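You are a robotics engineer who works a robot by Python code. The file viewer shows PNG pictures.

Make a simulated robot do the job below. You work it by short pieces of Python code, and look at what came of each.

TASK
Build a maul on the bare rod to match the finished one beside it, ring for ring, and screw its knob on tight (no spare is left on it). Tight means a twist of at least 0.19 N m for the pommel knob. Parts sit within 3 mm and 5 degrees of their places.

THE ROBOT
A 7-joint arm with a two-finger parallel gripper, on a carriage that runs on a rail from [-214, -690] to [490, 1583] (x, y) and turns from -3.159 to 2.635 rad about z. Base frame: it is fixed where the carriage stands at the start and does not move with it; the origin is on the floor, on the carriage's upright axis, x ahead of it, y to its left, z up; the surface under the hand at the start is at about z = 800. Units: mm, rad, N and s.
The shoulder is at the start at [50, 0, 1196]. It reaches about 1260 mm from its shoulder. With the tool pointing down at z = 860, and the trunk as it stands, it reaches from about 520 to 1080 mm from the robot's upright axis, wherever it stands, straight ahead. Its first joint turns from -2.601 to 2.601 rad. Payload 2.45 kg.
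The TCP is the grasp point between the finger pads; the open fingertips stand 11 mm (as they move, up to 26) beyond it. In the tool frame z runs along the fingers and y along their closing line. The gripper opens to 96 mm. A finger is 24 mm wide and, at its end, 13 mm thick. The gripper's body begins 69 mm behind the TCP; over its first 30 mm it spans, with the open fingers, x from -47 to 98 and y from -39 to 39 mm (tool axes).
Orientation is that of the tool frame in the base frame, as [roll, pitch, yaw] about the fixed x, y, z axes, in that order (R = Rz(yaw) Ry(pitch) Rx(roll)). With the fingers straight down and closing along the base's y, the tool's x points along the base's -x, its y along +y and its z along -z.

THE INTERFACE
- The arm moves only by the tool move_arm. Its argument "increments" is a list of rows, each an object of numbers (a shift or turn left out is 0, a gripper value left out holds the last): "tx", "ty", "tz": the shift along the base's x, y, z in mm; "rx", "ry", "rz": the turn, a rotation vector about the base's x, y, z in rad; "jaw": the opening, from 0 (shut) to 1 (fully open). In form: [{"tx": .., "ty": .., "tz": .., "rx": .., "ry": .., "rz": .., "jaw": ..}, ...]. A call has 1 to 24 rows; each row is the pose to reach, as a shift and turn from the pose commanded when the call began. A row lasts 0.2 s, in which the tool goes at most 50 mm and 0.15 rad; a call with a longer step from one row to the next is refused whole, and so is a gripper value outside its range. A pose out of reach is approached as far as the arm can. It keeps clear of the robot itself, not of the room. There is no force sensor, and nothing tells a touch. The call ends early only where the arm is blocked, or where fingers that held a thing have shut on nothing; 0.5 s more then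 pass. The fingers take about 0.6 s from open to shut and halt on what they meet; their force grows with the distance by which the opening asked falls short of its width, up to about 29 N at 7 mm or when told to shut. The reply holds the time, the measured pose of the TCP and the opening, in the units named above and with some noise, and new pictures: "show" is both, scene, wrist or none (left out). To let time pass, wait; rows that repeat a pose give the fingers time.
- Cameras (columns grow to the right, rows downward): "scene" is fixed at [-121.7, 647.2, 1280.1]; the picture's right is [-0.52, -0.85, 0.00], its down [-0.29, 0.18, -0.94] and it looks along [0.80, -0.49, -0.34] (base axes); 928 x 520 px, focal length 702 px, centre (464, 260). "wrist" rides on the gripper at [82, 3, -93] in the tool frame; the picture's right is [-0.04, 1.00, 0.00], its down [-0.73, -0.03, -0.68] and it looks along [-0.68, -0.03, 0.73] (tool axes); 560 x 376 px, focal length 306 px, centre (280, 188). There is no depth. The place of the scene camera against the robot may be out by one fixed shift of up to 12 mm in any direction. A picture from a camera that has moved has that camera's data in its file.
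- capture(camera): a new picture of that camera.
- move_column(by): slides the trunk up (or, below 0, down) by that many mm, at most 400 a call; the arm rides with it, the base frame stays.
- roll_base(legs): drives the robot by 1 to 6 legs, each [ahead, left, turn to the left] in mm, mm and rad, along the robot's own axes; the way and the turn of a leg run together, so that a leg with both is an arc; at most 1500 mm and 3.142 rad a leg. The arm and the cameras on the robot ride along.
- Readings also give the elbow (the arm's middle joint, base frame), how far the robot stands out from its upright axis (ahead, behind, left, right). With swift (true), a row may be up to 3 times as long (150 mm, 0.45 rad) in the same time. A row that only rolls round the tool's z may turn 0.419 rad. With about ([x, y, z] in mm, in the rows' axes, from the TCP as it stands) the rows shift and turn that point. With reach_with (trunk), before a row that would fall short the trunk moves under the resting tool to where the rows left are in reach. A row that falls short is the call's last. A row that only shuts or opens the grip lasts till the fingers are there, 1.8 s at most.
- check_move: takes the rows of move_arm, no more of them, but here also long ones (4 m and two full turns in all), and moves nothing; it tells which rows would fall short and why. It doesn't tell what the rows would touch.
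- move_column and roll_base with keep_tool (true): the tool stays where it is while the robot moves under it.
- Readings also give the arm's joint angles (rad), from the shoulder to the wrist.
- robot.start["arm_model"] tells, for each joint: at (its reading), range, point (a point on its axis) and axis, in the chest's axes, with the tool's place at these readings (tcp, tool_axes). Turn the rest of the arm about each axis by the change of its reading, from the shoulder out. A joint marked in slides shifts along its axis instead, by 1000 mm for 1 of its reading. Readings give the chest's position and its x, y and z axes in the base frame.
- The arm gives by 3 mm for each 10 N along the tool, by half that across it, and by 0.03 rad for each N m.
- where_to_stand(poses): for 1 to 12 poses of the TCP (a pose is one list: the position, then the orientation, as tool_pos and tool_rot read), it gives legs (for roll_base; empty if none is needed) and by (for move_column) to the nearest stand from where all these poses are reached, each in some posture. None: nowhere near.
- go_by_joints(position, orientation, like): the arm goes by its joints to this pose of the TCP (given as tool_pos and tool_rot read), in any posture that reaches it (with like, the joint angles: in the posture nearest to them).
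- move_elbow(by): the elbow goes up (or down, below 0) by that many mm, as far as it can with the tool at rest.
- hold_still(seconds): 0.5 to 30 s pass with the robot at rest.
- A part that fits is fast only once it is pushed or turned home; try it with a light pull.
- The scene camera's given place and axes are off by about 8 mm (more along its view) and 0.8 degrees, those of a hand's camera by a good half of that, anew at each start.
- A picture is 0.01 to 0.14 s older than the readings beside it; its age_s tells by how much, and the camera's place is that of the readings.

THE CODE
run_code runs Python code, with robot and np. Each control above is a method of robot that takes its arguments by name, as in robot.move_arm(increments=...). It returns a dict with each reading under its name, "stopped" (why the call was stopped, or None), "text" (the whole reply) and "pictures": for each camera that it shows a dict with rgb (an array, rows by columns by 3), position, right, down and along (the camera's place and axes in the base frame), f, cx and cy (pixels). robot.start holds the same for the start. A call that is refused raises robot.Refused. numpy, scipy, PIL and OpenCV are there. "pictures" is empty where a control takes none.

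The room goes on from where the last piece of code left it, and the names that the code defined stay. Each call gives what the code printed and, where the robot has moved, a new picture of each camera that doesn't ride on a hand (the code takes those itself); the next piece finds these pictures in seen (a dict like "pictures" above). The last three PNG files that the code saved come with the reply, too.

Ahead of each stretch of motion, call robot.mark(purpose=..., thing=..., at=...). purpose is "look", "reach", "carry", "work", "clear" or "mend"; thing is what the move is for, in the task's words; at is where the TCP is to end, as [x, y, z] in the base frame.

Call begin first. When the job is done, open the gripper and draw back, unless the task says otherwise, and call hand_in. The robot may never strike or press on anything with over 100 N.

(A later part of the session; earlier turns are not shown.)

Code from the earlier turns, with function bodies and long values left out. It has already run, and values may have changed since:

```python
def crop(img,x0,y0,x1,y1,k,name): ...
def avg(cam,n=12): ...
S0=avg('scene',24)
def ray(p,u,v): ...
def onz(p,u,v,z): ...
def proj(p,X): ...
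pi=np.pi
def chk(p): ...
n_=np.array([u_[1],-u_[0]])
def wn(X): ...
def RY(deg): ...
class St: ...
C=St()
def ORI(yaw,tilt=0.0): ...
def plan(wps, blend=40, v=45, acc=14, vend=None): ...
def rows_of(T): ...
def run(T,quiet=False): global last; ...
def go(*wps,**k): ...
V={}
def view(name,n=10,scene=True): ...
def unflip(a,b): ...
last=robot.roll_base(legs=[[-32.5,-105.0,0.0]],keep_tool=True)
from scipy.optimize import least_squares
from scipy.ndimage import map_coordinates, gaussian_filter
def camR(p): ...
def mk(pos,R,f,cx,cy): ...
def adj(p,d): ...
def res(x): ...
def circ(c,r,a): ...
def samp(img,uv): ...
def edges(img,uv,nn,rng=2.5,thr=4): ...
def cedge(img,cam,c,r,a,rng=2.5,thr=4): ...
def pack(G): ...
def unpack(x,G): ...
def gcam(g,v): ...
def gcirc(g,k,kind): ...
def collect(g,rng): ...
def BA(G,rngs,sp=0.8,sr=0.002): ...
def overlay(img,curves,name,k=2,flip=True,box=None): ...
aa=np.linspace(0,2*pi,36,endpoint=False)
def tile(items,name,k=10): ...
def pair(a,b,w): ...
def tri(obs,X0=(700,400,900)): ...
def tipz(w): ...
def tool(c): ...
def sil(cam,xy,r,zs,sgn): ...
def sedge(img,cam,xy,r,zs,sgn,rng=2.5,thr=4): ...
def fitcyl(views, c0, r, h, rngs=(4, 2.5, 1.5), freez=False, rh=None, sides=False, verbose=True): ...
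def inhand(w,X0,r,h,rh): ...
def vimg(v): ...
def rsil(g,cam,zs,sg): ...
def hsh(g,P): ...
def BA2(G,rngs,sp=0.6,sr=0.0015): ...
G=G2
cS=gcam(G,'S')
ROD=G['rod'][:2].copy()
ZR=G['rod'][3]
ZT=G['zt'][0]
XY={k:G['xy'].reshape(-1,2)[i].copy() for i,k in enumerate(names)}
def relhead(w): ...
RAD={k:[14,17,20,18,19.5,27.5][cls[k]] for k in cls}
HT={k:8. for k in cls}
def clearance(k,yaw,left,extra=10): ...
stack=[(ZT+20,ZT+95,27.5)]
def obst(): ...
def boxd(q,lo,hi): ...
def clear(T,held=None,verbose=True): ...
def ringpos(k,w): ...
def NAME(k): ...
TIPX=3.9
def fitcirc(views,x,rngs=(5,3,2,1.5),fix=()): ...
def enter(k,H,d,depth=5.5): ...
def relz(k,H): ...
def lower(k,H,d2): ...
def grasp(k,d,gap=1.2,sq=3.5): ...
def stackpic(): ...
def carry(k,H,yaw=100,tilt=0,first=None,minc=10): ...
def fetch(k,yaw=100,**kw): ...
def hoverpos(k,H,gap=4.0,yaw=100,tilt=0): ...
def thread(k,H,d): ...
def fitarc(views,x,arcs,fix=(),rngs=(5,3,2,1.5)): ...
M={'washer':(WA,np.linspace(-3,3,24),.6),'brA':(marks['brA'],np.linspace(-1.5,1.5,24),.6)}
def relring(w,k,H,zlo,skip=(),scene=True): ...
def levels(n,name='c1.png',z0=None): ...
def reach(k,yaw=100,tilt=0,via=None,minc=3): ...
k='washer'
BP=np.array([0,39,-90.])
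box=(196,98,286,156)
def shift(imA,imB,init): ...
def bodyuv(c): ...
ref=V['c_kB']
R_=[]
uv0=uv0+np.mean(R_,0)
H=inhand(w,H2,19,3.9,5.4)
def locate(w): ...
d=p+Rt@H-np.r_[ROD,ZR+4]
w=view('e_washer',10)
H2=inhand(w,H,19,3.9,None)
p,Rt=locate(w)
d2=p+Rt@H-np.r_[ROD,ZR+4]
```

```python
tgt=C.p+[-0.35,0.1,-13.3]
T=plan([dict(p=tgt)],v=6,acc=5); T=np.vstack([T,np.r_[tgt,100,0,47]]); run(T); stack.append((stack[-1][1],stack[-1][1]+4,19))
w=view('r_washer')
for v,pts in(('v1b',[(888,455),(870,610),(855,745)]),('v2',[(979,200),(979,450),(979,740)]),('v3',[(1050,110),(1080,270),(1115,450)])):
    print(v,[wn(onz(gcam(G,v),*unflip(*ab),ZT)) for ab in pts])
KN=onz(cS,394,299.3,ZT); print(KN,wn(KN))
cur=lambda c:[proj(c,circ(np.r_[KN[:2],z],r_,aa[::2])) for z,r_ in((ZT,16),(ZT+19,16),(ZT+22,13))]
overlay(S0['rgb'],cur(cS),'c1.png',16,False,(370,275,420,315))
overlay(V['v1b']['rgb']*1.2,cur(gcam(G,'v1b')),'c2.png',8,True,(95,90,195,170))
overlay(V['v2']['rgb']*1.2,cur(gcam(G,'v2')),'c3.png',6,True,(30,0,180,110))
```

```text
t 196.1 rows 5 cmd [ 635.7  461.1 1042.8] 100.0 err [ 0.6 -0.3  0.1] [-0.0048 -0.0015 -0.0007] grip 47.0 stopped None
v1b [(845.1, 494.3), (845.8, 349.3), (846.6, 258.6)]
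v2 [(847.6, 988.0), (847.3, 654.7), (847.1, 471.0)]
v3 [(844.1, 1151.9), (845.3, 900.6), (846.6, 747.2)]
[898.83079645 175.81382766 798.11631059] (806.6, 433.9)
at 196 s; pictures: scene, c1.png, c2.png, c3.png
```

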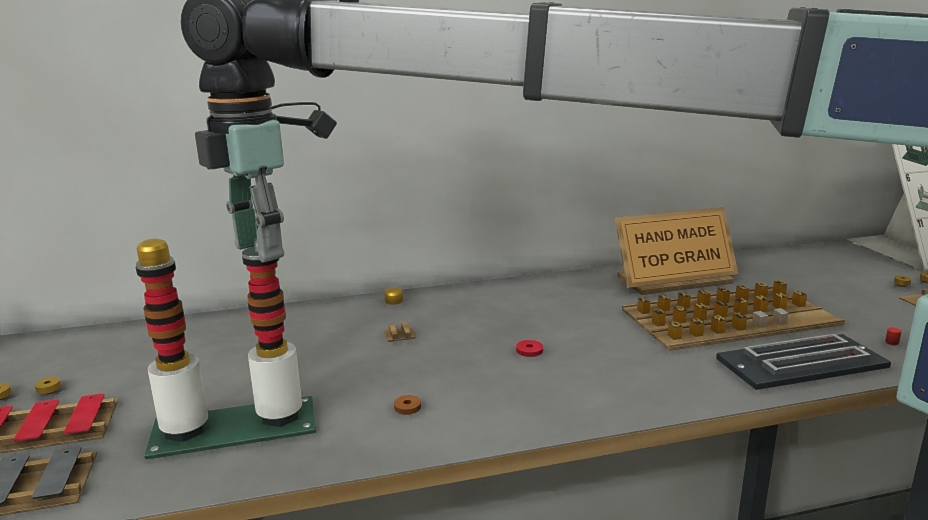

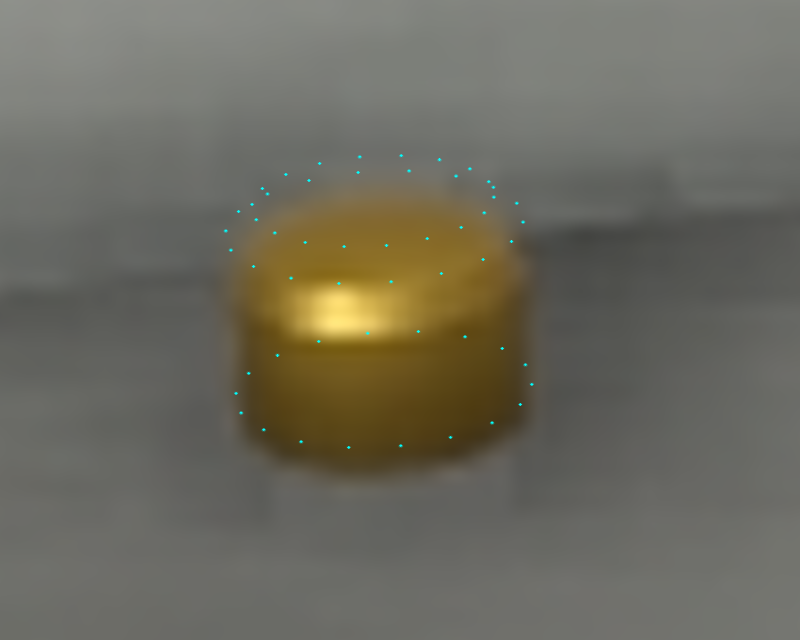

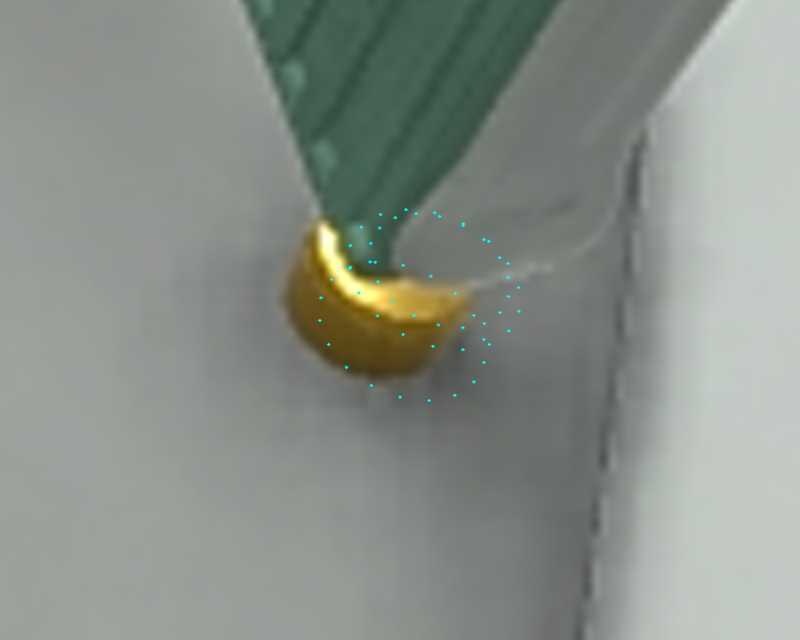

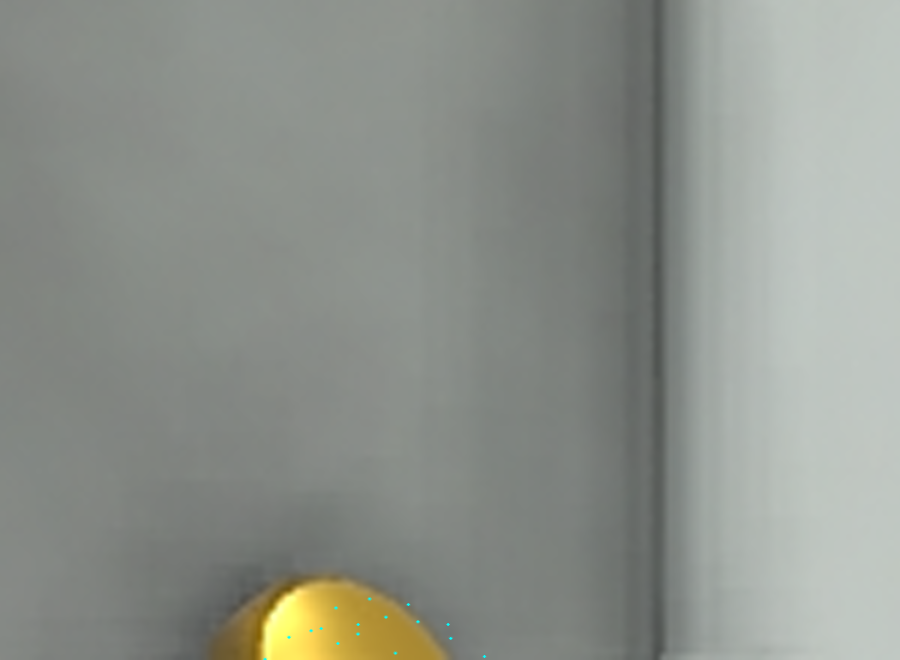

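```python
def wallclear(T):
    T=np.vstack([np.r_[C.p,C.yaw,C.tilt,C.w],T]); o=[]
    for q in T:
        Rt=ORI(q[3],q[4]).as_matrix(); w=q[5]
        P=np.array([[sx*16,sy*(w/2+21),z] for sx in(-1,1) for sy in(-1,1) for z in(26,-30)]+[[x_,sy*39,z] for x_ in(-47,105) for sy in(-1,1) for z in(-69,-130)])
        nn=np.r_[n_,0]; o.append(846-max(((q[:3]+P@Rt.T)@nn).max(),(q[:3]-217*Rt[:,2])@nn+54))
    return np.round(o)
k='knob'; XY[k]=np.array([890.5,179.5]); RAD[k]=16.; HT[k]=20.
OFF=np.array([-2.0,-2.0,2.8]); Rt=ORI(-17,-8).as_matrix()
hov=np.r_[XY[k],ZT+20+8]-Rt@[-2.5,0,tipz(44)+TIPX]-OFF-np.r_[n_,0]*5
T=plan([dict(p=C.p+[0,0,34],b=12),dict(p=C.p+[45,-50,36],yaw=84,b=30),dict(p=hov+[-22,7,50],yaw=-17,tilt=-8,w=44,b=40),dict(p=hov)],v=45,acc=13,vend=8)
print(wallclear(T)); assert clear(T)>2 and wallclear(T).min()>12
t=robot.check_move(increments=rows_of(T))['text']; assert t.startswith('every'),t
robot.mark(purpose='reach',thing='pommel knob',at=(hov+[5,0,-23]).tolist())
run(T); w=view('a_knob',12); stackpic()
```

```text
[292. 292. 292. 278. 263. 249. 232. 214. 198. 177. 157. 138. 120. 103.  88.  74.  60.  49.  36.  28.  23.  21.]
clear {'finger': (5.3, 0), 'body': (81.0, 0), 'cam': (100.0, 0), 'wrist': (176.0, 0), 'boom': (186.4, 0)}
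t 200.7 rows 21 cmd [881.6 184.9 851. ] -17.0 err [ 0.  -0.4  0.5] [ 0.0013  0.0097 -0.0011] grip 44.1 stopped None
at 201 s; pictures: scene, w.png, c1.png
```

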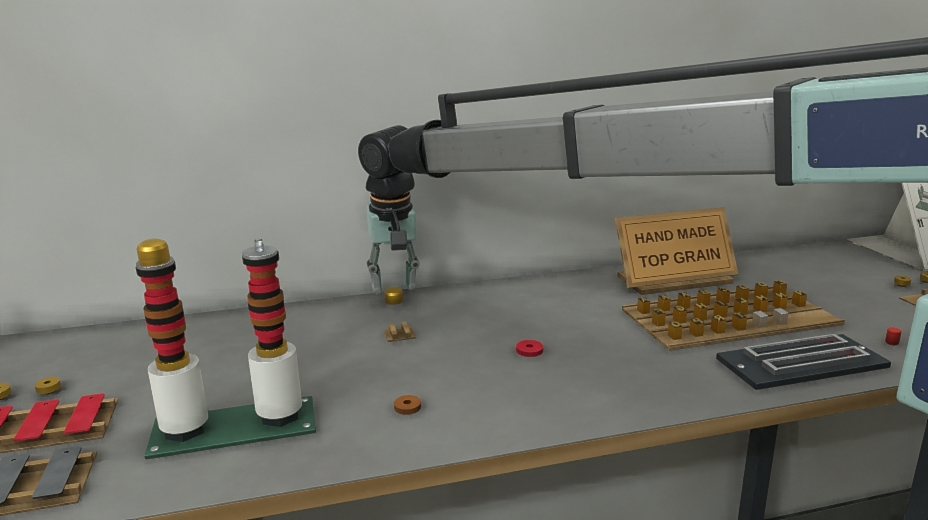

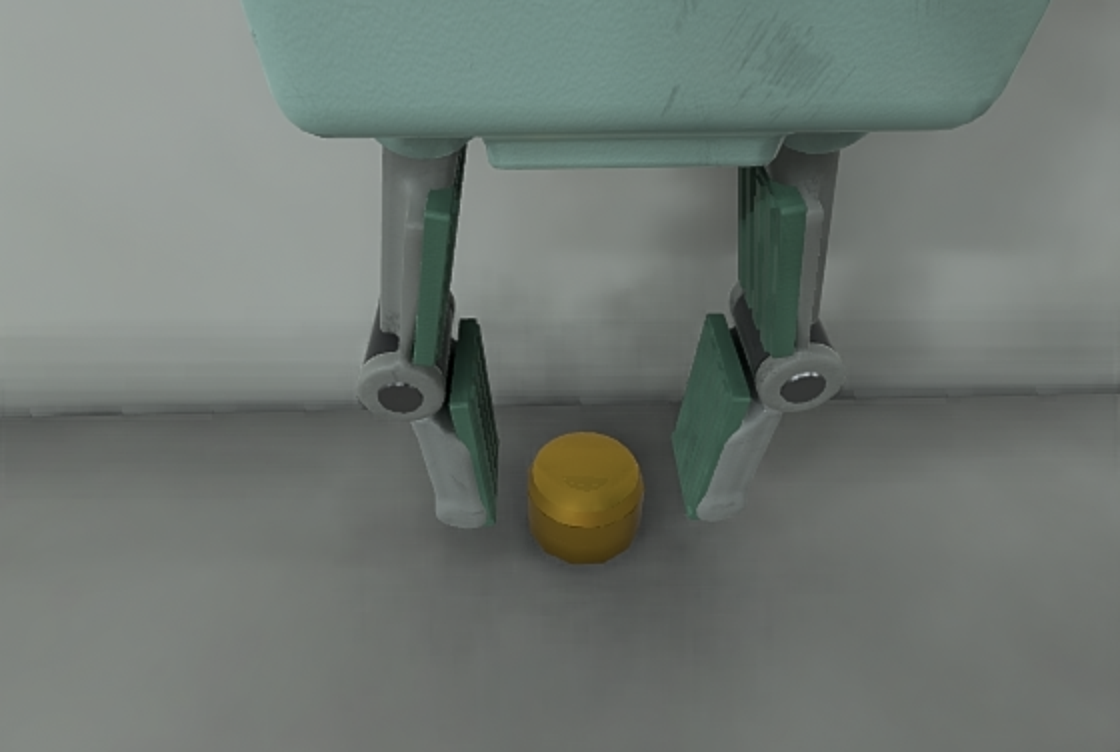

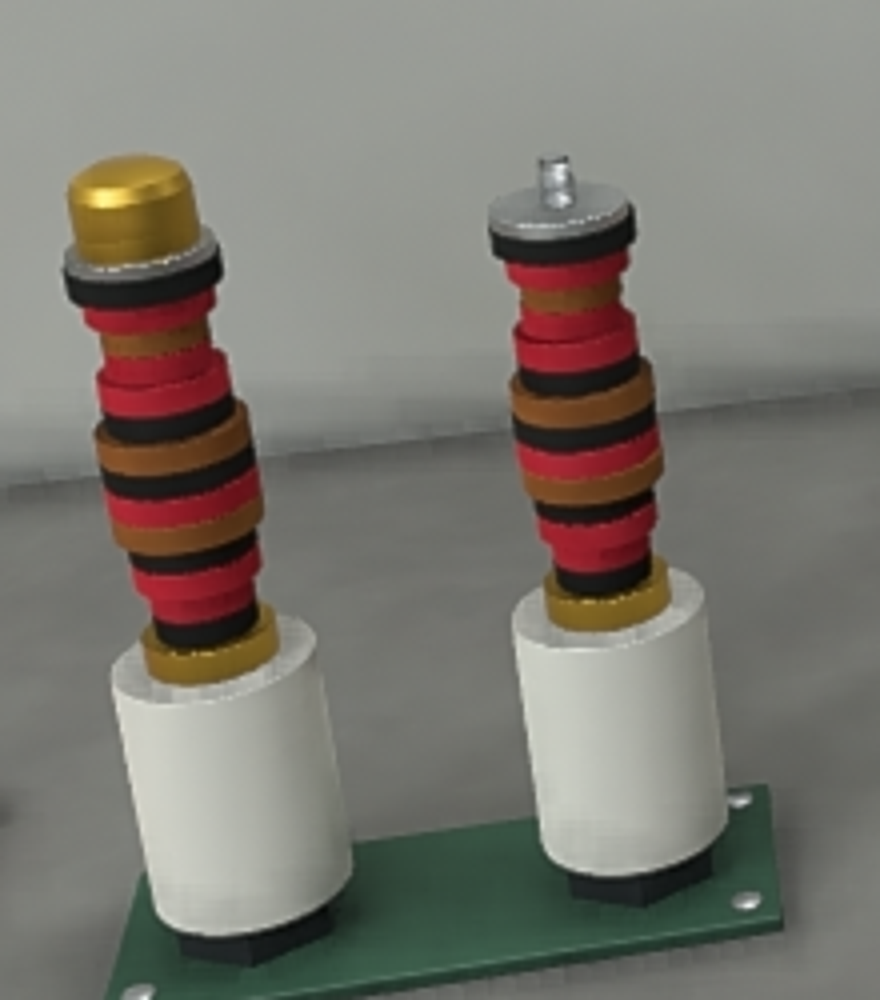

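```python
c=adj(w,G['he']); p,Rt=tool(c); print(p-C.p)
B=fitarc([(w['rgb'],c)],np.r_[onz(c,*unflip(585,524),ZT),16],pi+np.linspace(-1.4,1.4,40),fix=(2,))
Tt=fitarc([(w['rgb'],c)],np.r_[B[:2],ZT+14,16],pi+np.linspace(-1.4,1.4,40),fix=(0,1))
print(wn(B[:3]),Rt.T@(B[:3]-p))
overlay(w['rgb']*1.3,[proj(c,circ(B[:3],B[3],aa)),proj(c,circ(Tt[:3],Tt[3],aa)),proj(c,circ(B[:3]+[0,0,19],14,aa))],'c1.png',12,True,(227,85,307,170))
tile([(V['c_kB']['rgb'][::-1,::-1],(305,95,385,180)),(V['r_washer']['rgb'][::-1,::-1],(255,190,335,275))],'c2.png',10)
tile([(V['h9']['rgb'][::-1,::-1]*1.3,(270,75,335,150))],'c3.png',12)
```

```text
[-1.91217408 -2.31383076  1.03576807]
[892.81 178.27 798.12  15.6 ] 34 0.2
[892.81 178.27 814.59  15.58] 38 0.18
(800.1, 434.4) [-6.74738567 -0.1410001  55.25722948]
at 201 s; pictures: c1.png, c2.png, c3.png
```

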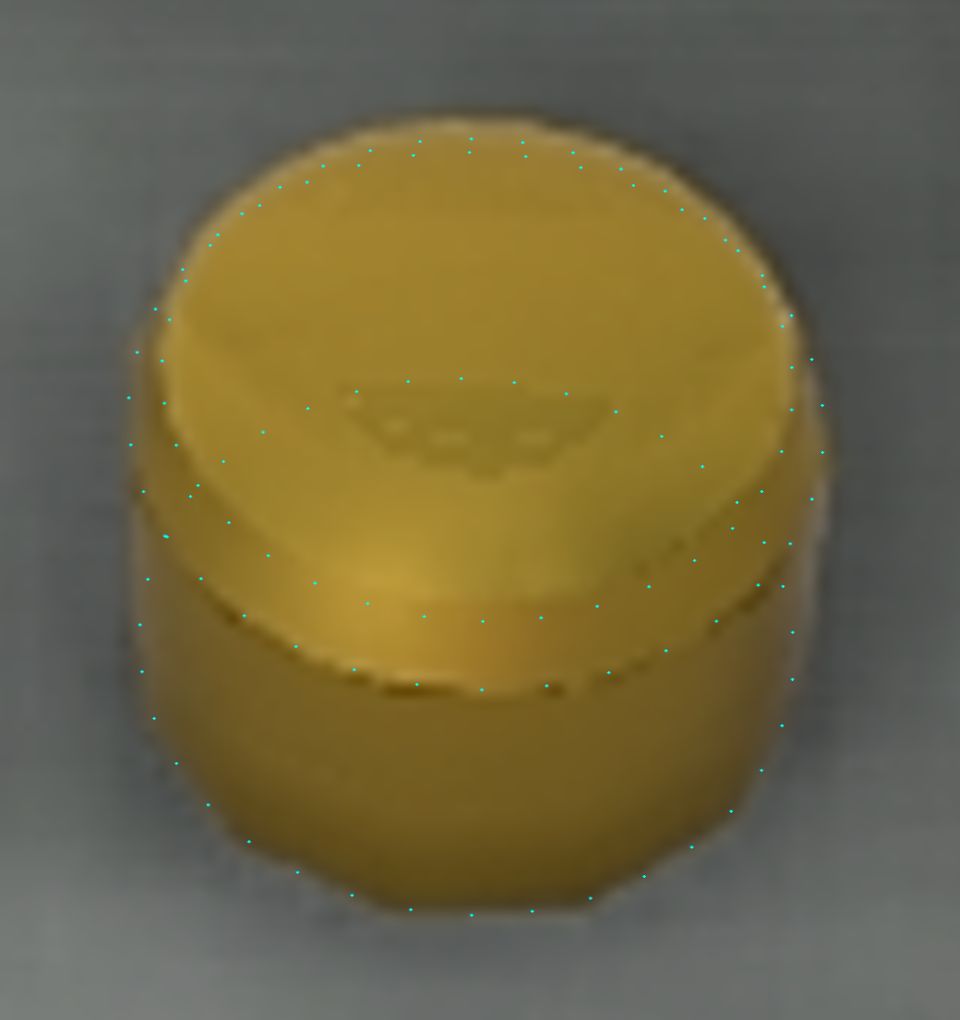

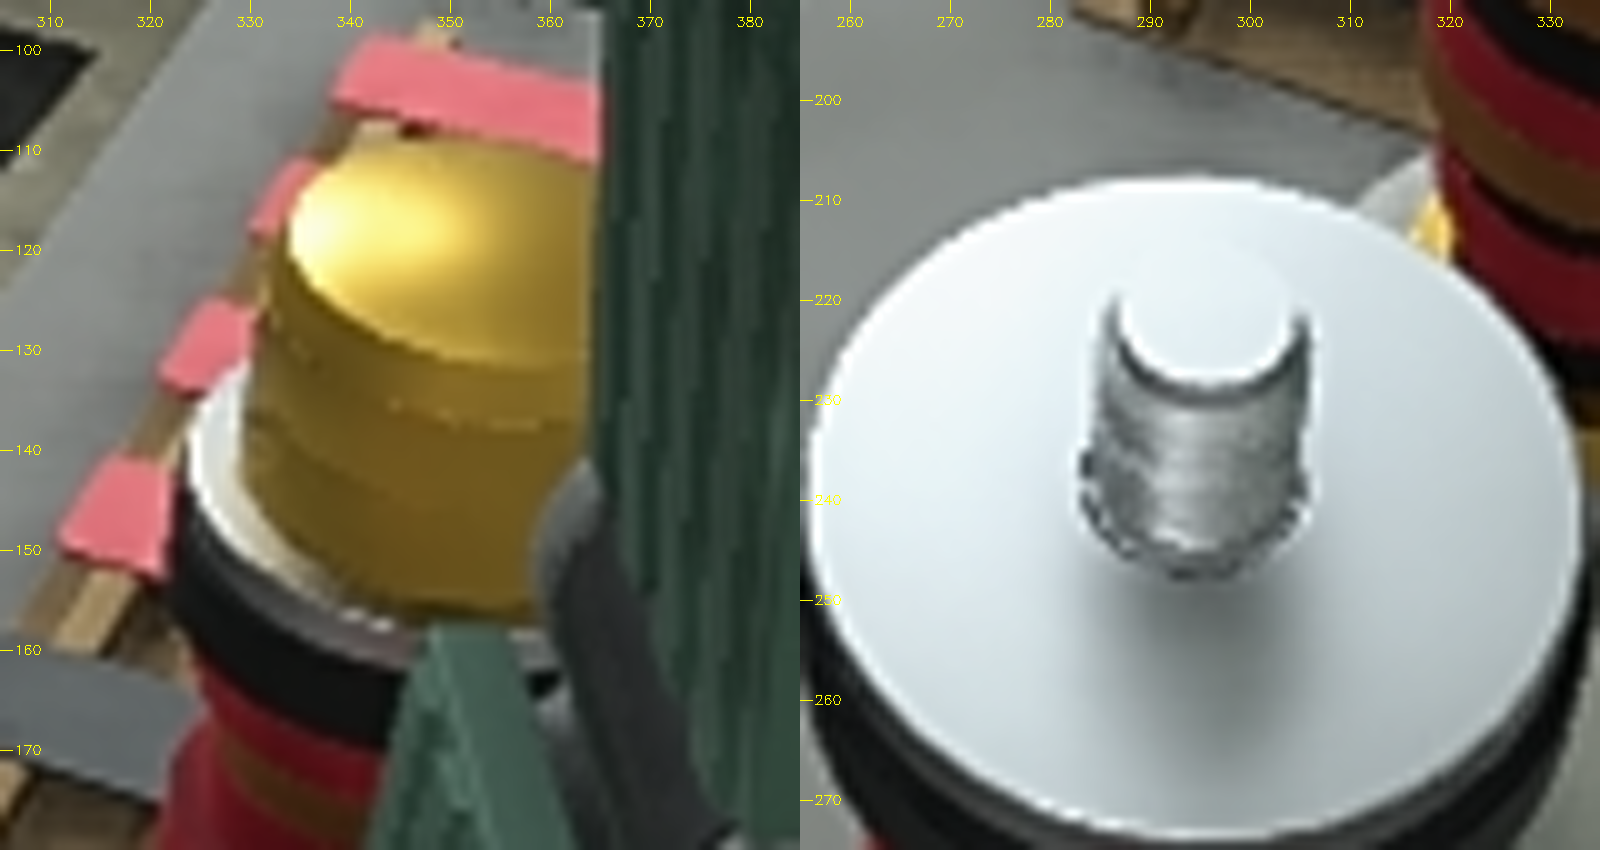

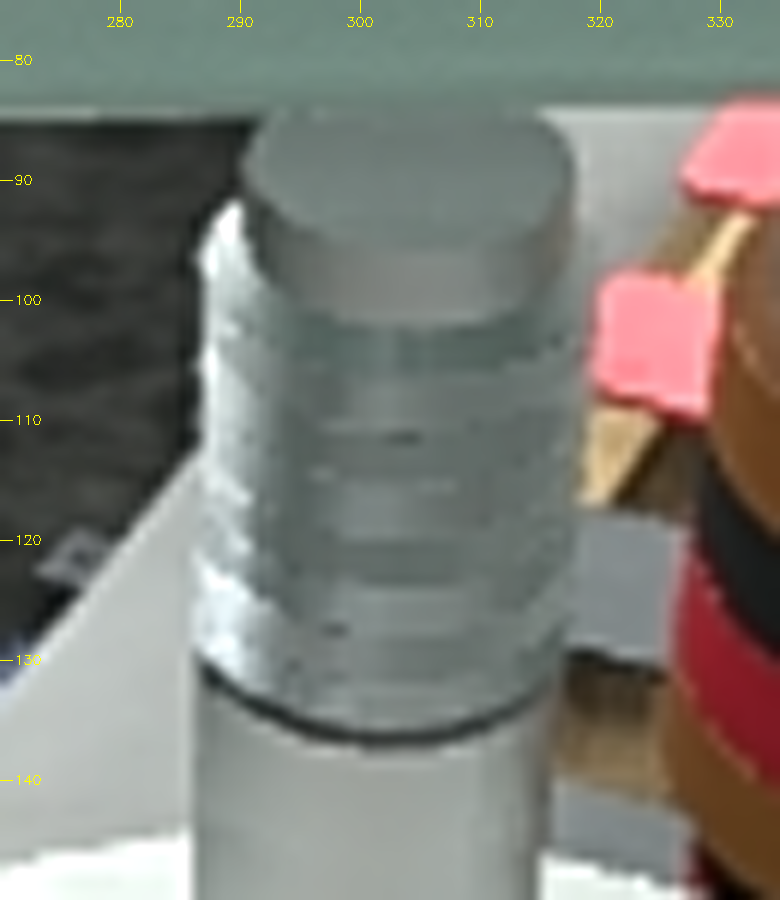

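```python
tgt=C.p+(B[:3]+[0,0,4.5]-1.5*np.r_[n_,0])-(p+Rt@[-2,0,tipz(31)+TIPX]); print(tgt)
T=plan([dict(p=np.r_[tgt[:2],C.p[2]-7],b=4),dict(p=tgt,w=38)],v=9,acc=6,vend=4); print(wallclear(T))
T=np.vstack([T,np.r_[tgt,C.yaw,C.tilt,33.5],np.r_[tgt,C.yaw,C.tilt,27]])
robot.mark(purpose='reach',thing='pommel knob',at=tgt.tolist())
run(T); w=view('g_knob',14)
def knobfit(w,c,X0,ax=np.eye(3),rngs=(4,2.5,1.5,1.2)):
    # X0 bottom centre; ax: rotation of the knob frame
    c2=mk(ax.T@(c['position']-X0),ax.T@camR(c),c['f'],c['cx'],c['cy']); x=np.zeros(3)
    for rng in rngs:
        E=[(z,r)+cedge(w['rgb'],c2,x+[0,0,z],r,np.arctan2(*(x-c2['position'])[1::-1])+ar,rng,3) for z,r,ar in KM]
        so=least_squares(lambda x:np.concatenate([((proj(c2,circ(x+[0,0,z],r,a))-e)*nn).sum(1) for z,r,a,e,nn in E]),x,loss='soft_l1',f_scale=.4); x=so.x
    print('knobfit',len(so.fun),np.median(abs(so.fun)).round(2)); return X0+ax@x
Cp=fitarc([(V['a_knob']['rgb'],c)],np.r_[B[:2],ZT+20,14],np.linspace(-1.5,1.5,40),fix=(0,1))
KM=[(0,15.6,pi+np.linspace(-1.4,1.4,40)),(Tt[2]-ZT,15.58,pi+np.linspace(-1.5,1.5,40)),(Cp[2]-ZT,Cp[3],np.linspace(-1.5,1.5,40))]
c=adj(w,G['he']); p,Rt=tool(c); X=knobfit(w,c,B[:3]); KB=Rt.T@(X-p); KA=Rt.T; print(X,KB,KA[:,2])
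overlay(w['rgb']*1.3,[proj(c,circ(X+[0,0,z],r,aa)) for z,r,_ in KM],'c1.png',10,True,(217,95,317,190))
```

```text
[887.77852373 182.76897024 830.54375723]
[21. 19. 15. 15. 15. 15.]
t 202.6 rows 7 cmd [887.8 182.8 830.5] -17.0 err [ 0.3 -2.3 -1. ] [ 0.0013  0.0097 -0.0011] grip 31.1 stopped None
[892.81 178.27 818.22  14.15] 42 0.1
knobfit 103 0.15
[893.62568587 178.7938775  797.9269763 ] [-2.39242767  0.01118093 33.7556259 ] [-0.13032865 -0.00093652 -0.99147041]
at 203 s; pictures: scene, w.png, c1.png
```

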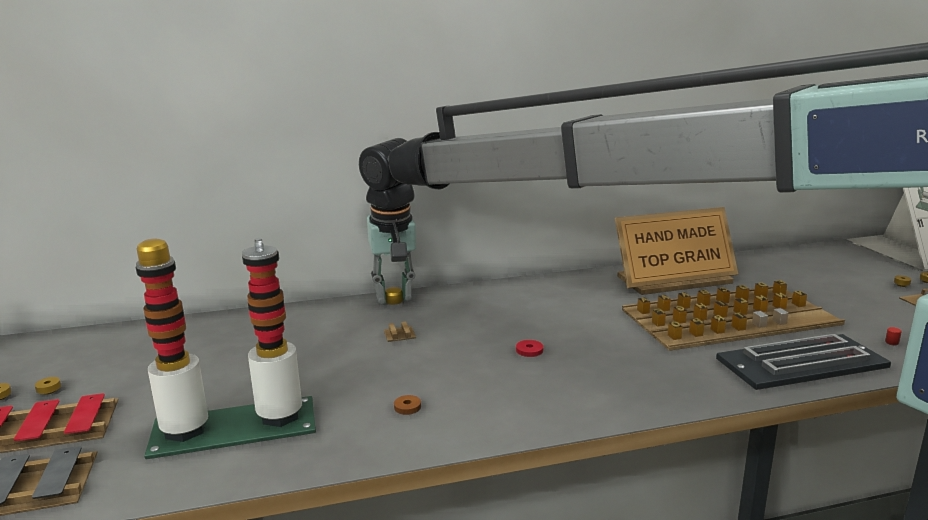

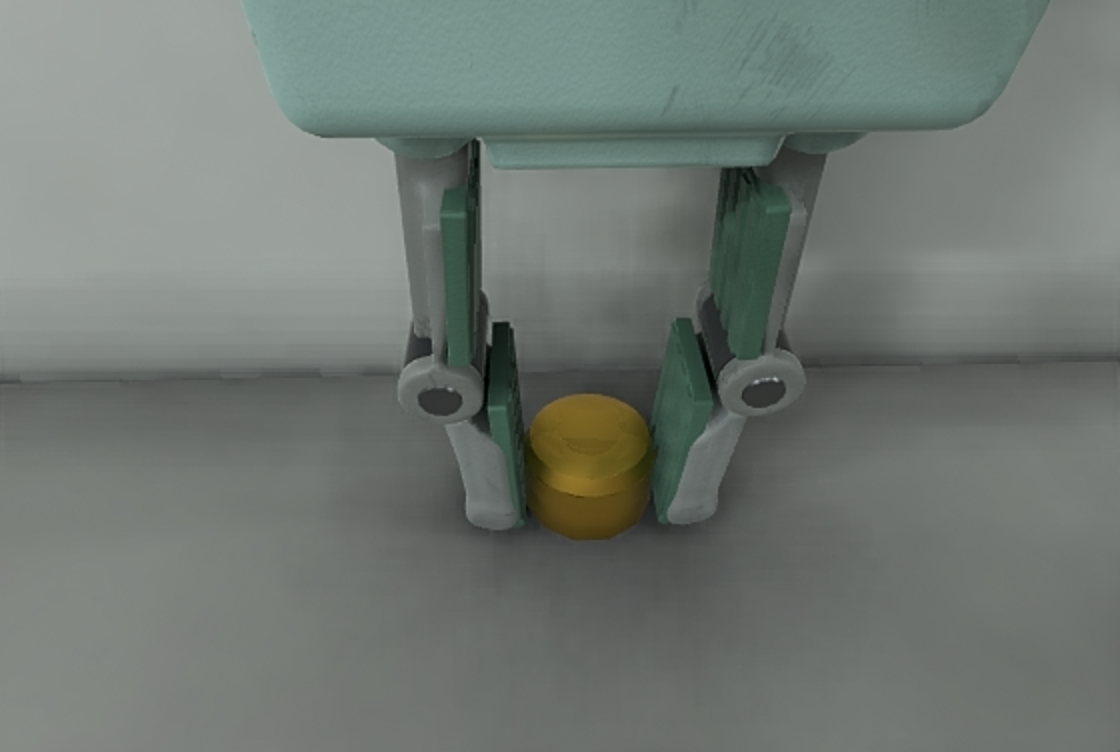

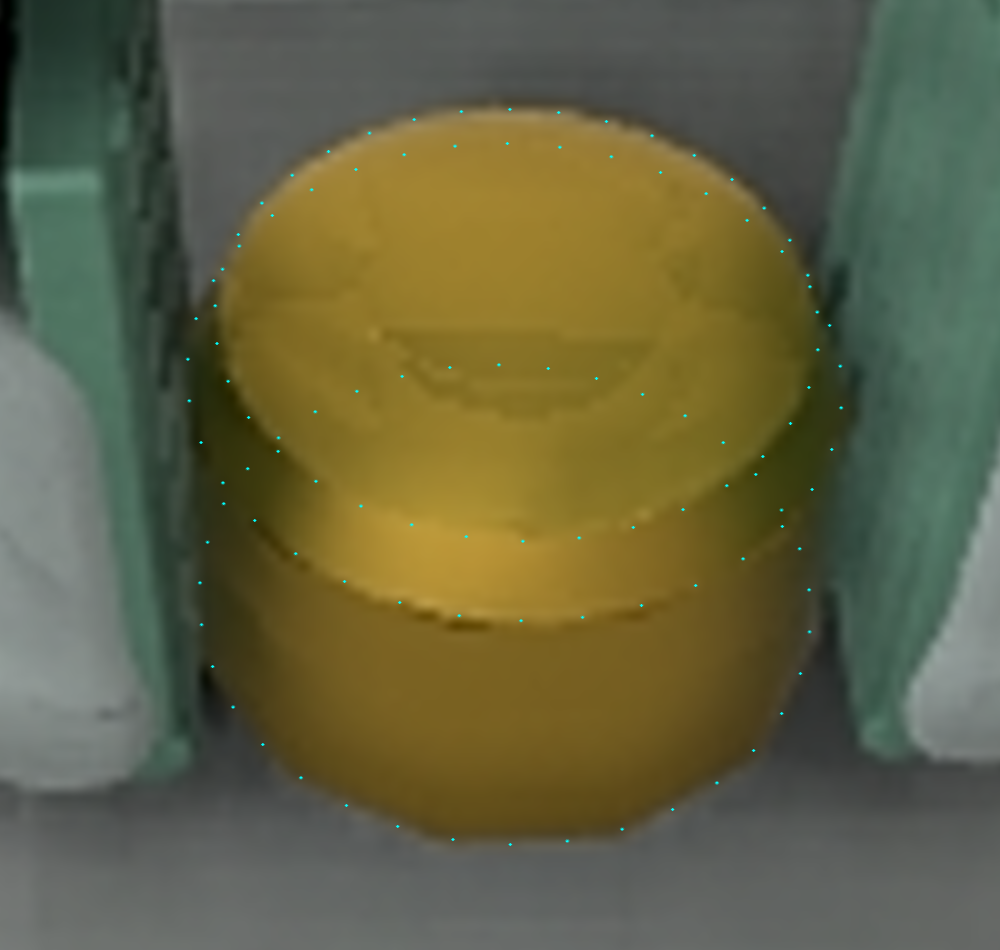

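```python
TL=-7.5; Y0=207.
E_=np.array([1.7,0,-2.9]); DEL=np.array([-0.8,0.3,0.6])
def kpos(yaw,zb,tilt,KB,xy=None): return np.r_[ROD if xy is None else xy,zb]-ORI(yaw,tilt).as_matrix()@(KB+E_)-DEL
hv=kpos(Y0,ZR+5,TL,KB); nn3=np.r_[n_,0]
T=plan([dict(p=C.p+[0,0,22]-6*nn3,b=10),dict(p=C.p+[0,0,75]-60*nn3+[5,20,0],yaw=20,b=40),dict(p=hv+[30,-35,24],yaw=Y0-25,tilt=TL,b=40),dict(p=hv+[0,0,18],yaw=Y0,b=14),dict(p=hv)],v=47,acc=14,vend=9)
print(len(T),wallclear(T)); clear(T[:-3],17); assert wallclear(T).min()>12
for part in (T[:24],T[::2]): t=robot.check_move(increments=rows_of(part))['text']; assert t.startswith('every'),t
robot.mark(purpose='carry',thing='pommel knob',at=hv.tolist())
run(T[:len(T)-24+0] if False else T); print(last['text'])
w=view('c_knob',16); w['scene']=avg('scene',16)['rgb']
tile([(w['rgb'][::-1,::-1],(235,185,355,305)),(w['scene'],(200,170,320,290))],'c1.png',7)
```

```text
32 [ 15.  17.  23.  29.  37.  46.  56.  66.  77.  90. 103. 117. 125. 132. 139. 134. 131. 130. 131. 135. 140. 149. 160. 173. 187. 194. 204. 218. 233. 245. 255. 257. 257.]
clear {'finger': (31.4, 28), 'body': (112.3, 22), 'cam': (136.1, 28), 'wrist': (214.8, 20), 'boom': (222.7, 20), 'held': (28.1, 28)}
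Traceback (most recent call last):
  File "code63", line 8, in <module>
    for part in (T[:24],T[::2]): t=robot.check_move(increments=rows_of(part))['text']; assert t.startswith('every'),t
                                                                                              ~~~~~~~~~~~~^^^^^^^^^
AssertionError: would fall short: row 24 (row 24: joint 7 at its end (1 is at the shoulder); short by 4.0 mm and 1.047 rad; another posture of the arm reaches the last pose; with reach_with the robot looks for a place from which the rows are in reach)
at 203 s; pictures: scene
```

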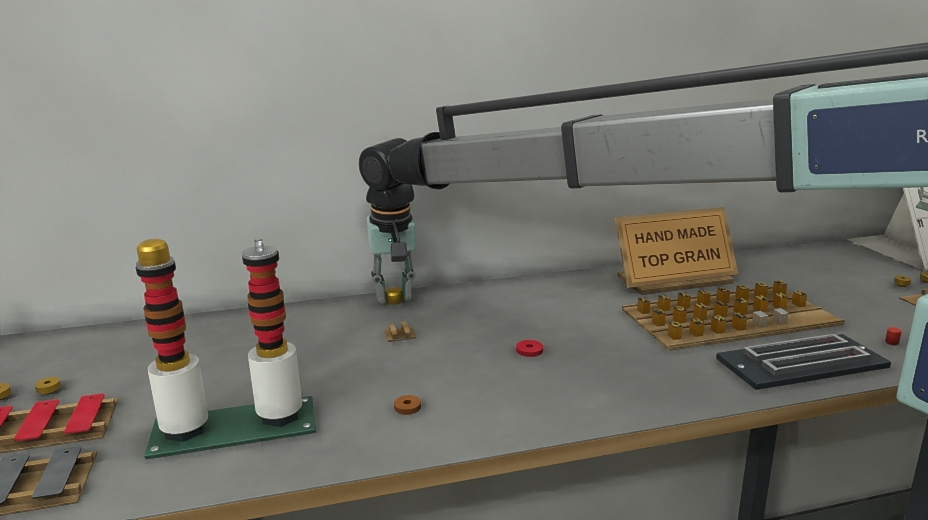

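```python
def rows_of(T):
    Rc=ORI(C.yaw,C.tilt); rows=[]; prev=np.zeros(3)
    for q in T:
        d=q[:3]-C.p
        if abs(q[4]-C.tilt)<1e-9: rv=np.array([0,0,np.radians(q[3]-C.yaw)])
        else:
            rv=(ORI(q[3],q[4])*Rc.inv()).as_rotvec(); alt=rv-2*pi*rv/max(np.linalg.norm(rv),1e-12)
            if np.linalg.norm(alt-prev)<np.linalg.norm(rv-prev): rv=alt
        prev=rv
        rows.append(dict(tx=float(d[0]),ty=float(d[1]),tz=float(d[2]),rx=float(rv[0]),ry=float(rv[1]),rz=float(rv[2]),jaw=float(np.clip(q[5]/96,0,1))))
    return rows
T=plan([dict(p=C.p+[0,0,22]-6*nn3,b=10),dict(p=C.p+[-75,65,105],yaw=50,tilt=TL)],v=47,acc=14,vend=20)
assert wallclear(T).min()>12
t=robot.check_move(increments=rows_of(T))['text']; assert t.startswith('every'),t
robot.mark(purpose='carry',thing='pommel knob',at=hv.tolist())
run(T); assert last['grip_width']>30
T=plan([dict(p=hv+[30,-35,24],yaw=Y0-22,b=40),dict(p=hv+[0,0,18],yaw=Y0-3,b=14),dict(p=hv,yaw=Y0)],v=47,acc=20,vend=10)
print(len(T),wallclear(T).min()); assert clear(T[:-3],17)>10 and len(T)<=24
t=robot.check_move(increments=rows_of(T))['text']; assert t.startswith('every'),t
run(T); print(last['text'])
w=view('c_knob',16); w['scene']=avg('scene',16)['rgb']
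tile([(w['rgb'][::-1,::-1],(235,185,355,305)),(w['scene'],(200,170,320,290))],'c1.png',7)
```

```text
t 205.2 rows 11 cmd [812.8 247.8 935.5] 50.0 err [ 0.5 -2.3  1.8] [-0.0034  0.0021 -0.0031] grip 31.1 stopped None
22 92.0
clear {'finger': (31.6, 18), 'body': (111.9, 13), 'cam': (139.6, 18), 'wrist': (215.8, 11), 'boom': (223.3, 12), 'held': (28.7, 18)}
t 210.0 rows 22 cmd [ 640.4  463.5 1068.7] 207.0 err [-0.3 -2.   1. ] [ 0.0036 -0.0059 -0.0053] grip 31.1 stopped None
t: 210.0
tool_pos: [640.1, 461.5, 1069.7]
tool_rot: [-3.141, 0.124, 0.466]
grip_width: 31.1
joint angles: [-0.728, 1.674, 0.206, 0.206, 0.033, -1.792, -2.873]
elbow: [589.8, 411.7, 1276.7]
joints allow a turn about the tool's z of: [5.76, 0.0]
trunk travel left (down, up): [-701.0, 9.0]
robot x, y, heading: [-33.6, -101.6, 0.002]
stands out: [788.0, 361.0, 1924.0, 822.0]
chest position: [-32.6, -103.9, 1195.5]
chest axes: [[1.0, 0.0015, -0.0001], [-0.0015, 1.0, -0.0001], [0.0001, 0.0001, 1.0]]
at 210 s; pictures: scene, w.png, c1.png
```

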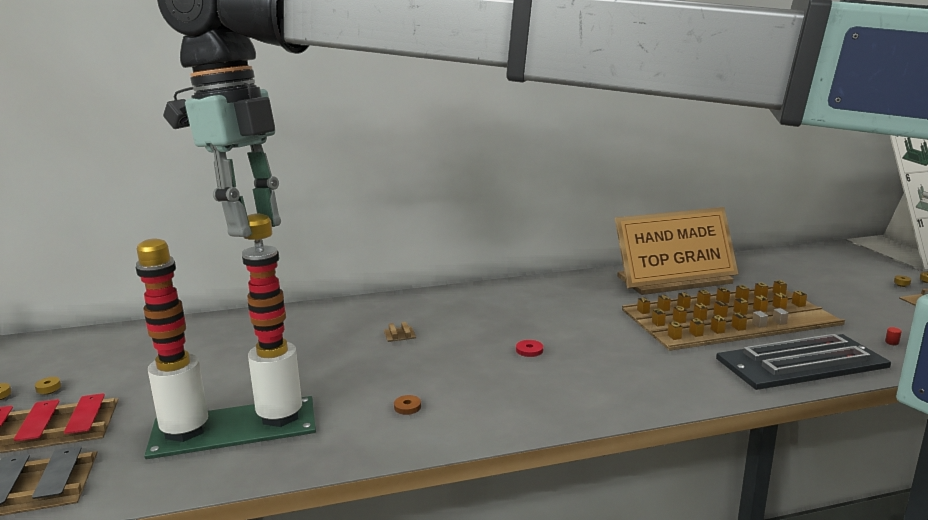

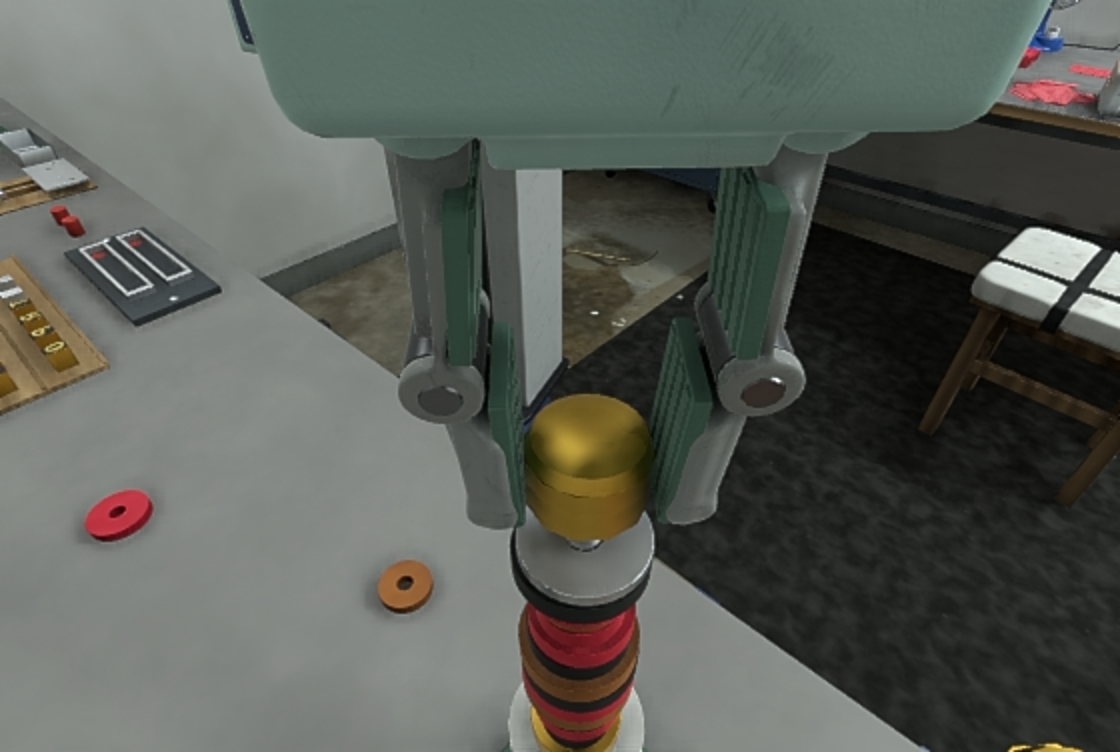

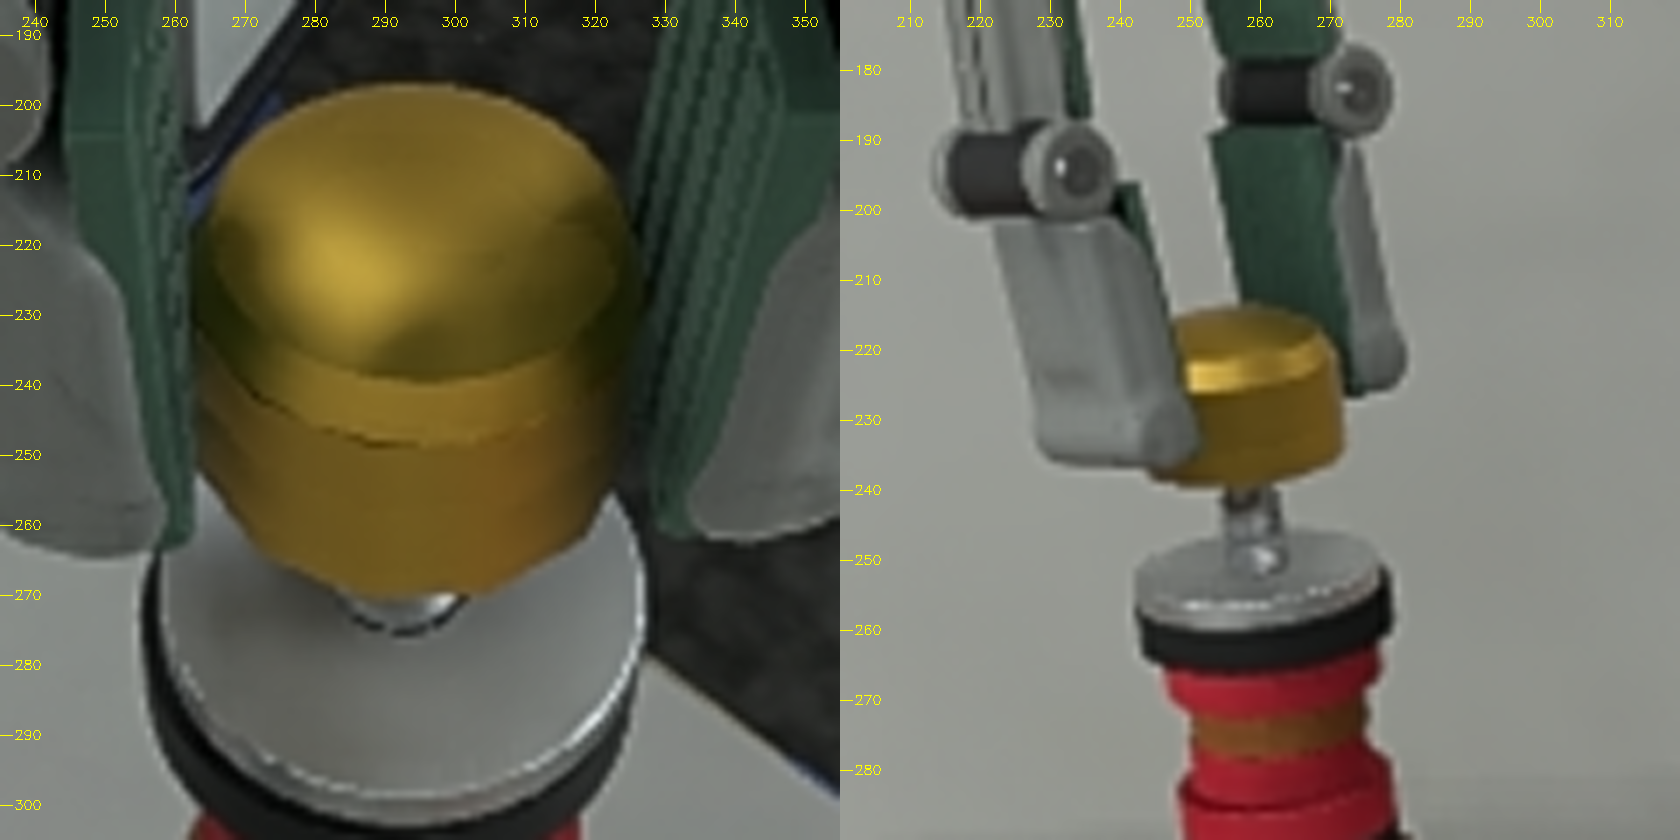

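```python
wr=V['r_washer']; cr=adj(wr,G['he']+np.r_[-.2,1.0,-.6,-.002,-.0004,-.0002])
Wc=fitarc([(wr['rgb'],cr)],np.r_[ROD,1019.5,19.05],np.linspace(-pi,pi,72),fix=(3,))
Tc=fitarc([(wr['rgb'],cr)],np.r_[onz(cr,560-295.7,376-221,Wc[2]+14.3),4.05],pi+np.linspace(-1.6,1.6,24),fix=(2,3),rngs=(2,1.5))
print('washer ecc',Wc[:2]-Tc[:2])
Ws=fitarc([(w['scene'],cS)],np.r_[ROD+Wc[:2]-Tc[:2],1015.5,19],pi+np.linspace(-1.2,1.2,24),fix=(0,1,3),rngs=(2,1.5)); ZW=Ws[2]+4
WSH=np.r_[ROD+Wc[:2]-Tc[:2],ZW]
def relknob(w,KB,KA,sides=(-1,),barc=np.linspace(-.4,1.3,20),warc=pi+np.linspace(-1.7,1.7,50)):
    x=np.r_[0,0,0,-.001,0,0.]; xp=x.copy(); c=adj(w,G['he']+x); p,Rt=tool(c)
    X=knobfit(w,c,p+Rt@KB,Rt@KA); KB2=Rt.T@(X-p); print('KB',KB2.round(2))
    def cen(x): p,Rt=tool(adj(w,G['he']+x)); return p+Rt@KB2
    for rng in(4,2.5,1.5,1.2):
        c=adj(w,G['he']+x); X=cen(x); as_=np.arctan2(*(X-cS['position'])[1::-1]); aw=np.arctan2(*(WSH-c['position'])[1::-1])
        EW=cedge(w['rgb'],c,WSH-[0,0,4],19,aw+pi+np.linspace(-1.35,1.35,40),rng)
        ES=[(sg,)+sedge(w['scene'],cS,X[:2],15.75,X[2]+np.linspace(1,15,14),sg,min(rng,2.5)) for sg in sides]
        EB=cedge(w['scene'],cS,X,15.6,as_+pi+barc,min(rng,2.5)); ET=cedge(w['scene'],cS,X+[0,0,20.1],14.15,as_+np.linspace(-1.3,.5,16),min(rng,2.5))
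        def f(x,parts=False):
            c=adj(w,G['he']+x); X=cen(x)
            o=[((proj(c,circ(WSH-[0,0,4],19,EW[0]))-EW[1])*EW[2]).sum(1)/.3]
            o+=[((proj(cS,sil(cS,X[:2],15.75,z,sg))-e)*nn).sum(1)/.3 for sg,z,e,nn in ES]
            o+=[((proj(cS,circ(X,15.6,EB[0]))-EB[1])*EB[2]).sum(1)/.3,((proj(cS,circ(X+[0,0,20.1],14.15,ET[0]))-ET[1])*ET[2]).sum(1)/.3]
            if parts: return [(len(q),round(float(np.median(q)),1)) for q in o if len(q)]
            return np.concatenate(o+[(x[:3]-xp[:3])/2,(x[3:]-xp[3:])/.0015])
        x=least_squares(f,x,x_scale='jac',loss='soft_l1').x
    X=cen(x); d=X-np.r_[ROD,ZR]; c=w['cam4']=adj(w,G['he']+x); p,Rt=tool(c)
    print(f(x,True),x.round(3),'off',(p-w['cp']).round(2),'d',d.round(2),'axis',(Rt@KA)[:,2].round(4))
    overlay(w['rgb']*1.2,[proj(c,circ(X+[0,0,z],r,aa)) for z,r,_ in KM]+[proj(c,circ(WSH,19,aa)),proj(c,circ(WSH,5.5,aa))],'c1.png',8,True,(217,65,317,190))
    overlay(w['scene'],[proj(cS,circ(X+[0,0,z],r,aa)) for z,r,_ in KM]+[proj(cS,circ(WSH,19,aa))],'c2.png',14,False,(225,205,295,275))
    return d,KB2
d,KB2=relknob(w,KB,KA); print(ZW)
```

```text
[ 634.16  462.52 1020.18   19.05] 73 0.11
[ 634.3   462.17 1034.48    4.05] 25 0.12
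washer ecc [-0.14838215  0.35881411]
[ 635.22  462.03 1015.57   19.  ] 26 0.02
knobfit 105 0.18
KB [-2.15  0.05 33.47]
[(38, 0.1), (14, -1.9), (18, -0.3), (14, -2.0)] [-1.875 -0.118 -1.411 -0.    -0.001 -0.001] off [0.1  1.31 2.33] d [-0.51  0.32  4.29] axis [-0.0055 -0.0027  1.    ]
1019.5686076452915
at 210 s; pictures: c1.png, c2.png
```

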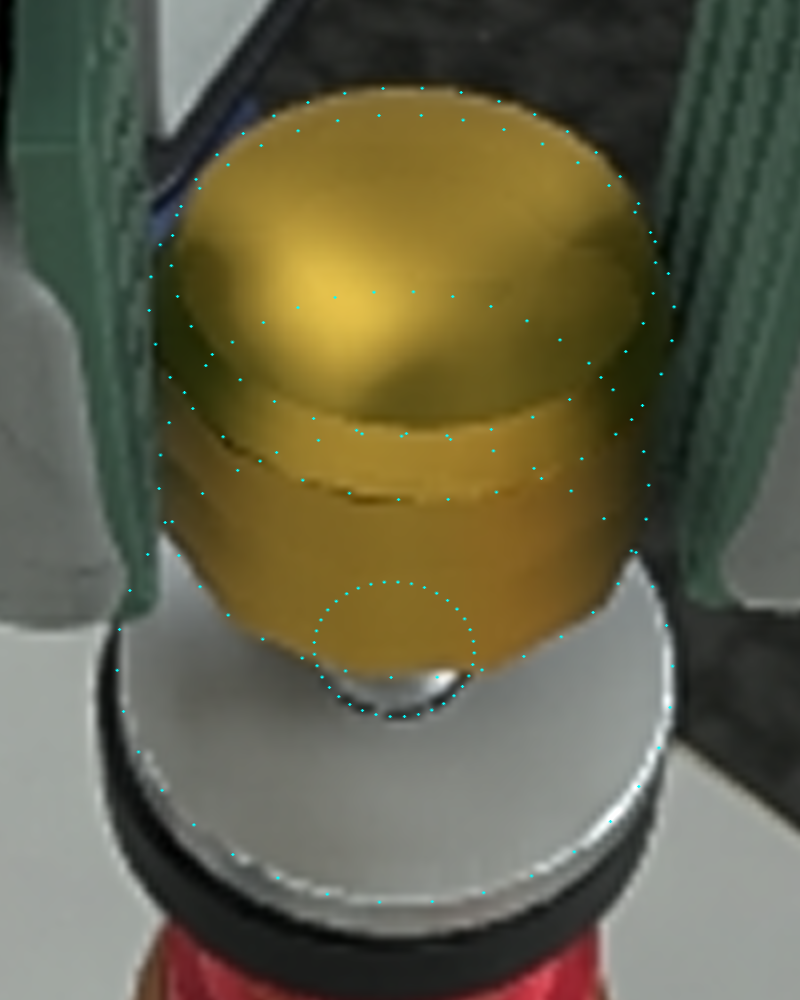

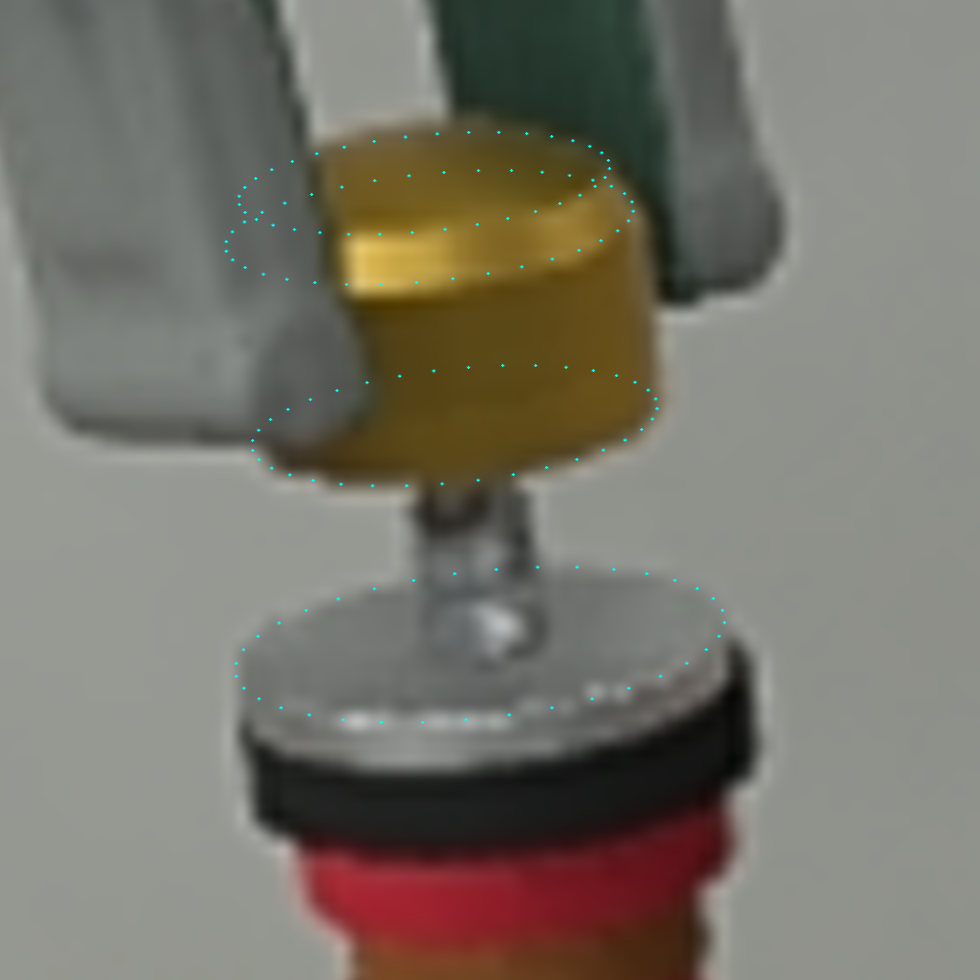

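```python
KB=KB2*0.5+KB*0.5
robot.mark(purpose='carry',thing='pommel knob',at=(C.p+[.6,-.1,-8]).tolist())
go(dict(p=C.p+[.6,-.1,-2],b=1),dict(p=C.p+[.6,-.1,-8]),v=3,acc=3)
w=view('e_knob',14); w['scene']=avg('scene',14)['rgb']; d,_=relknob(w,KB,KA)
```

```text
t 211.3 rows 4 cmd [ 641.   463.4 1060.7] 207.0 err [ 0.6 -0.3  0.2] [ 0.0036 -0.0059 -0.0063] grip 31.1 stopped None
knobfit 109 0.2
KB [-2.17  0.   33.54]
[(38, 0.0), (14, -1.3), (18, -0.3), (15, -1.7)] [-2.517 -0.228 -1.124 -0.001 -0.    -0.   ] off [0.39 1.83 1.96] d [ 0.33  0.74 -4.14] axis [-0.0058 -0.0016  1.    ]
at 211 s; pictures: scene, w.png, c1.png, c2.png
```

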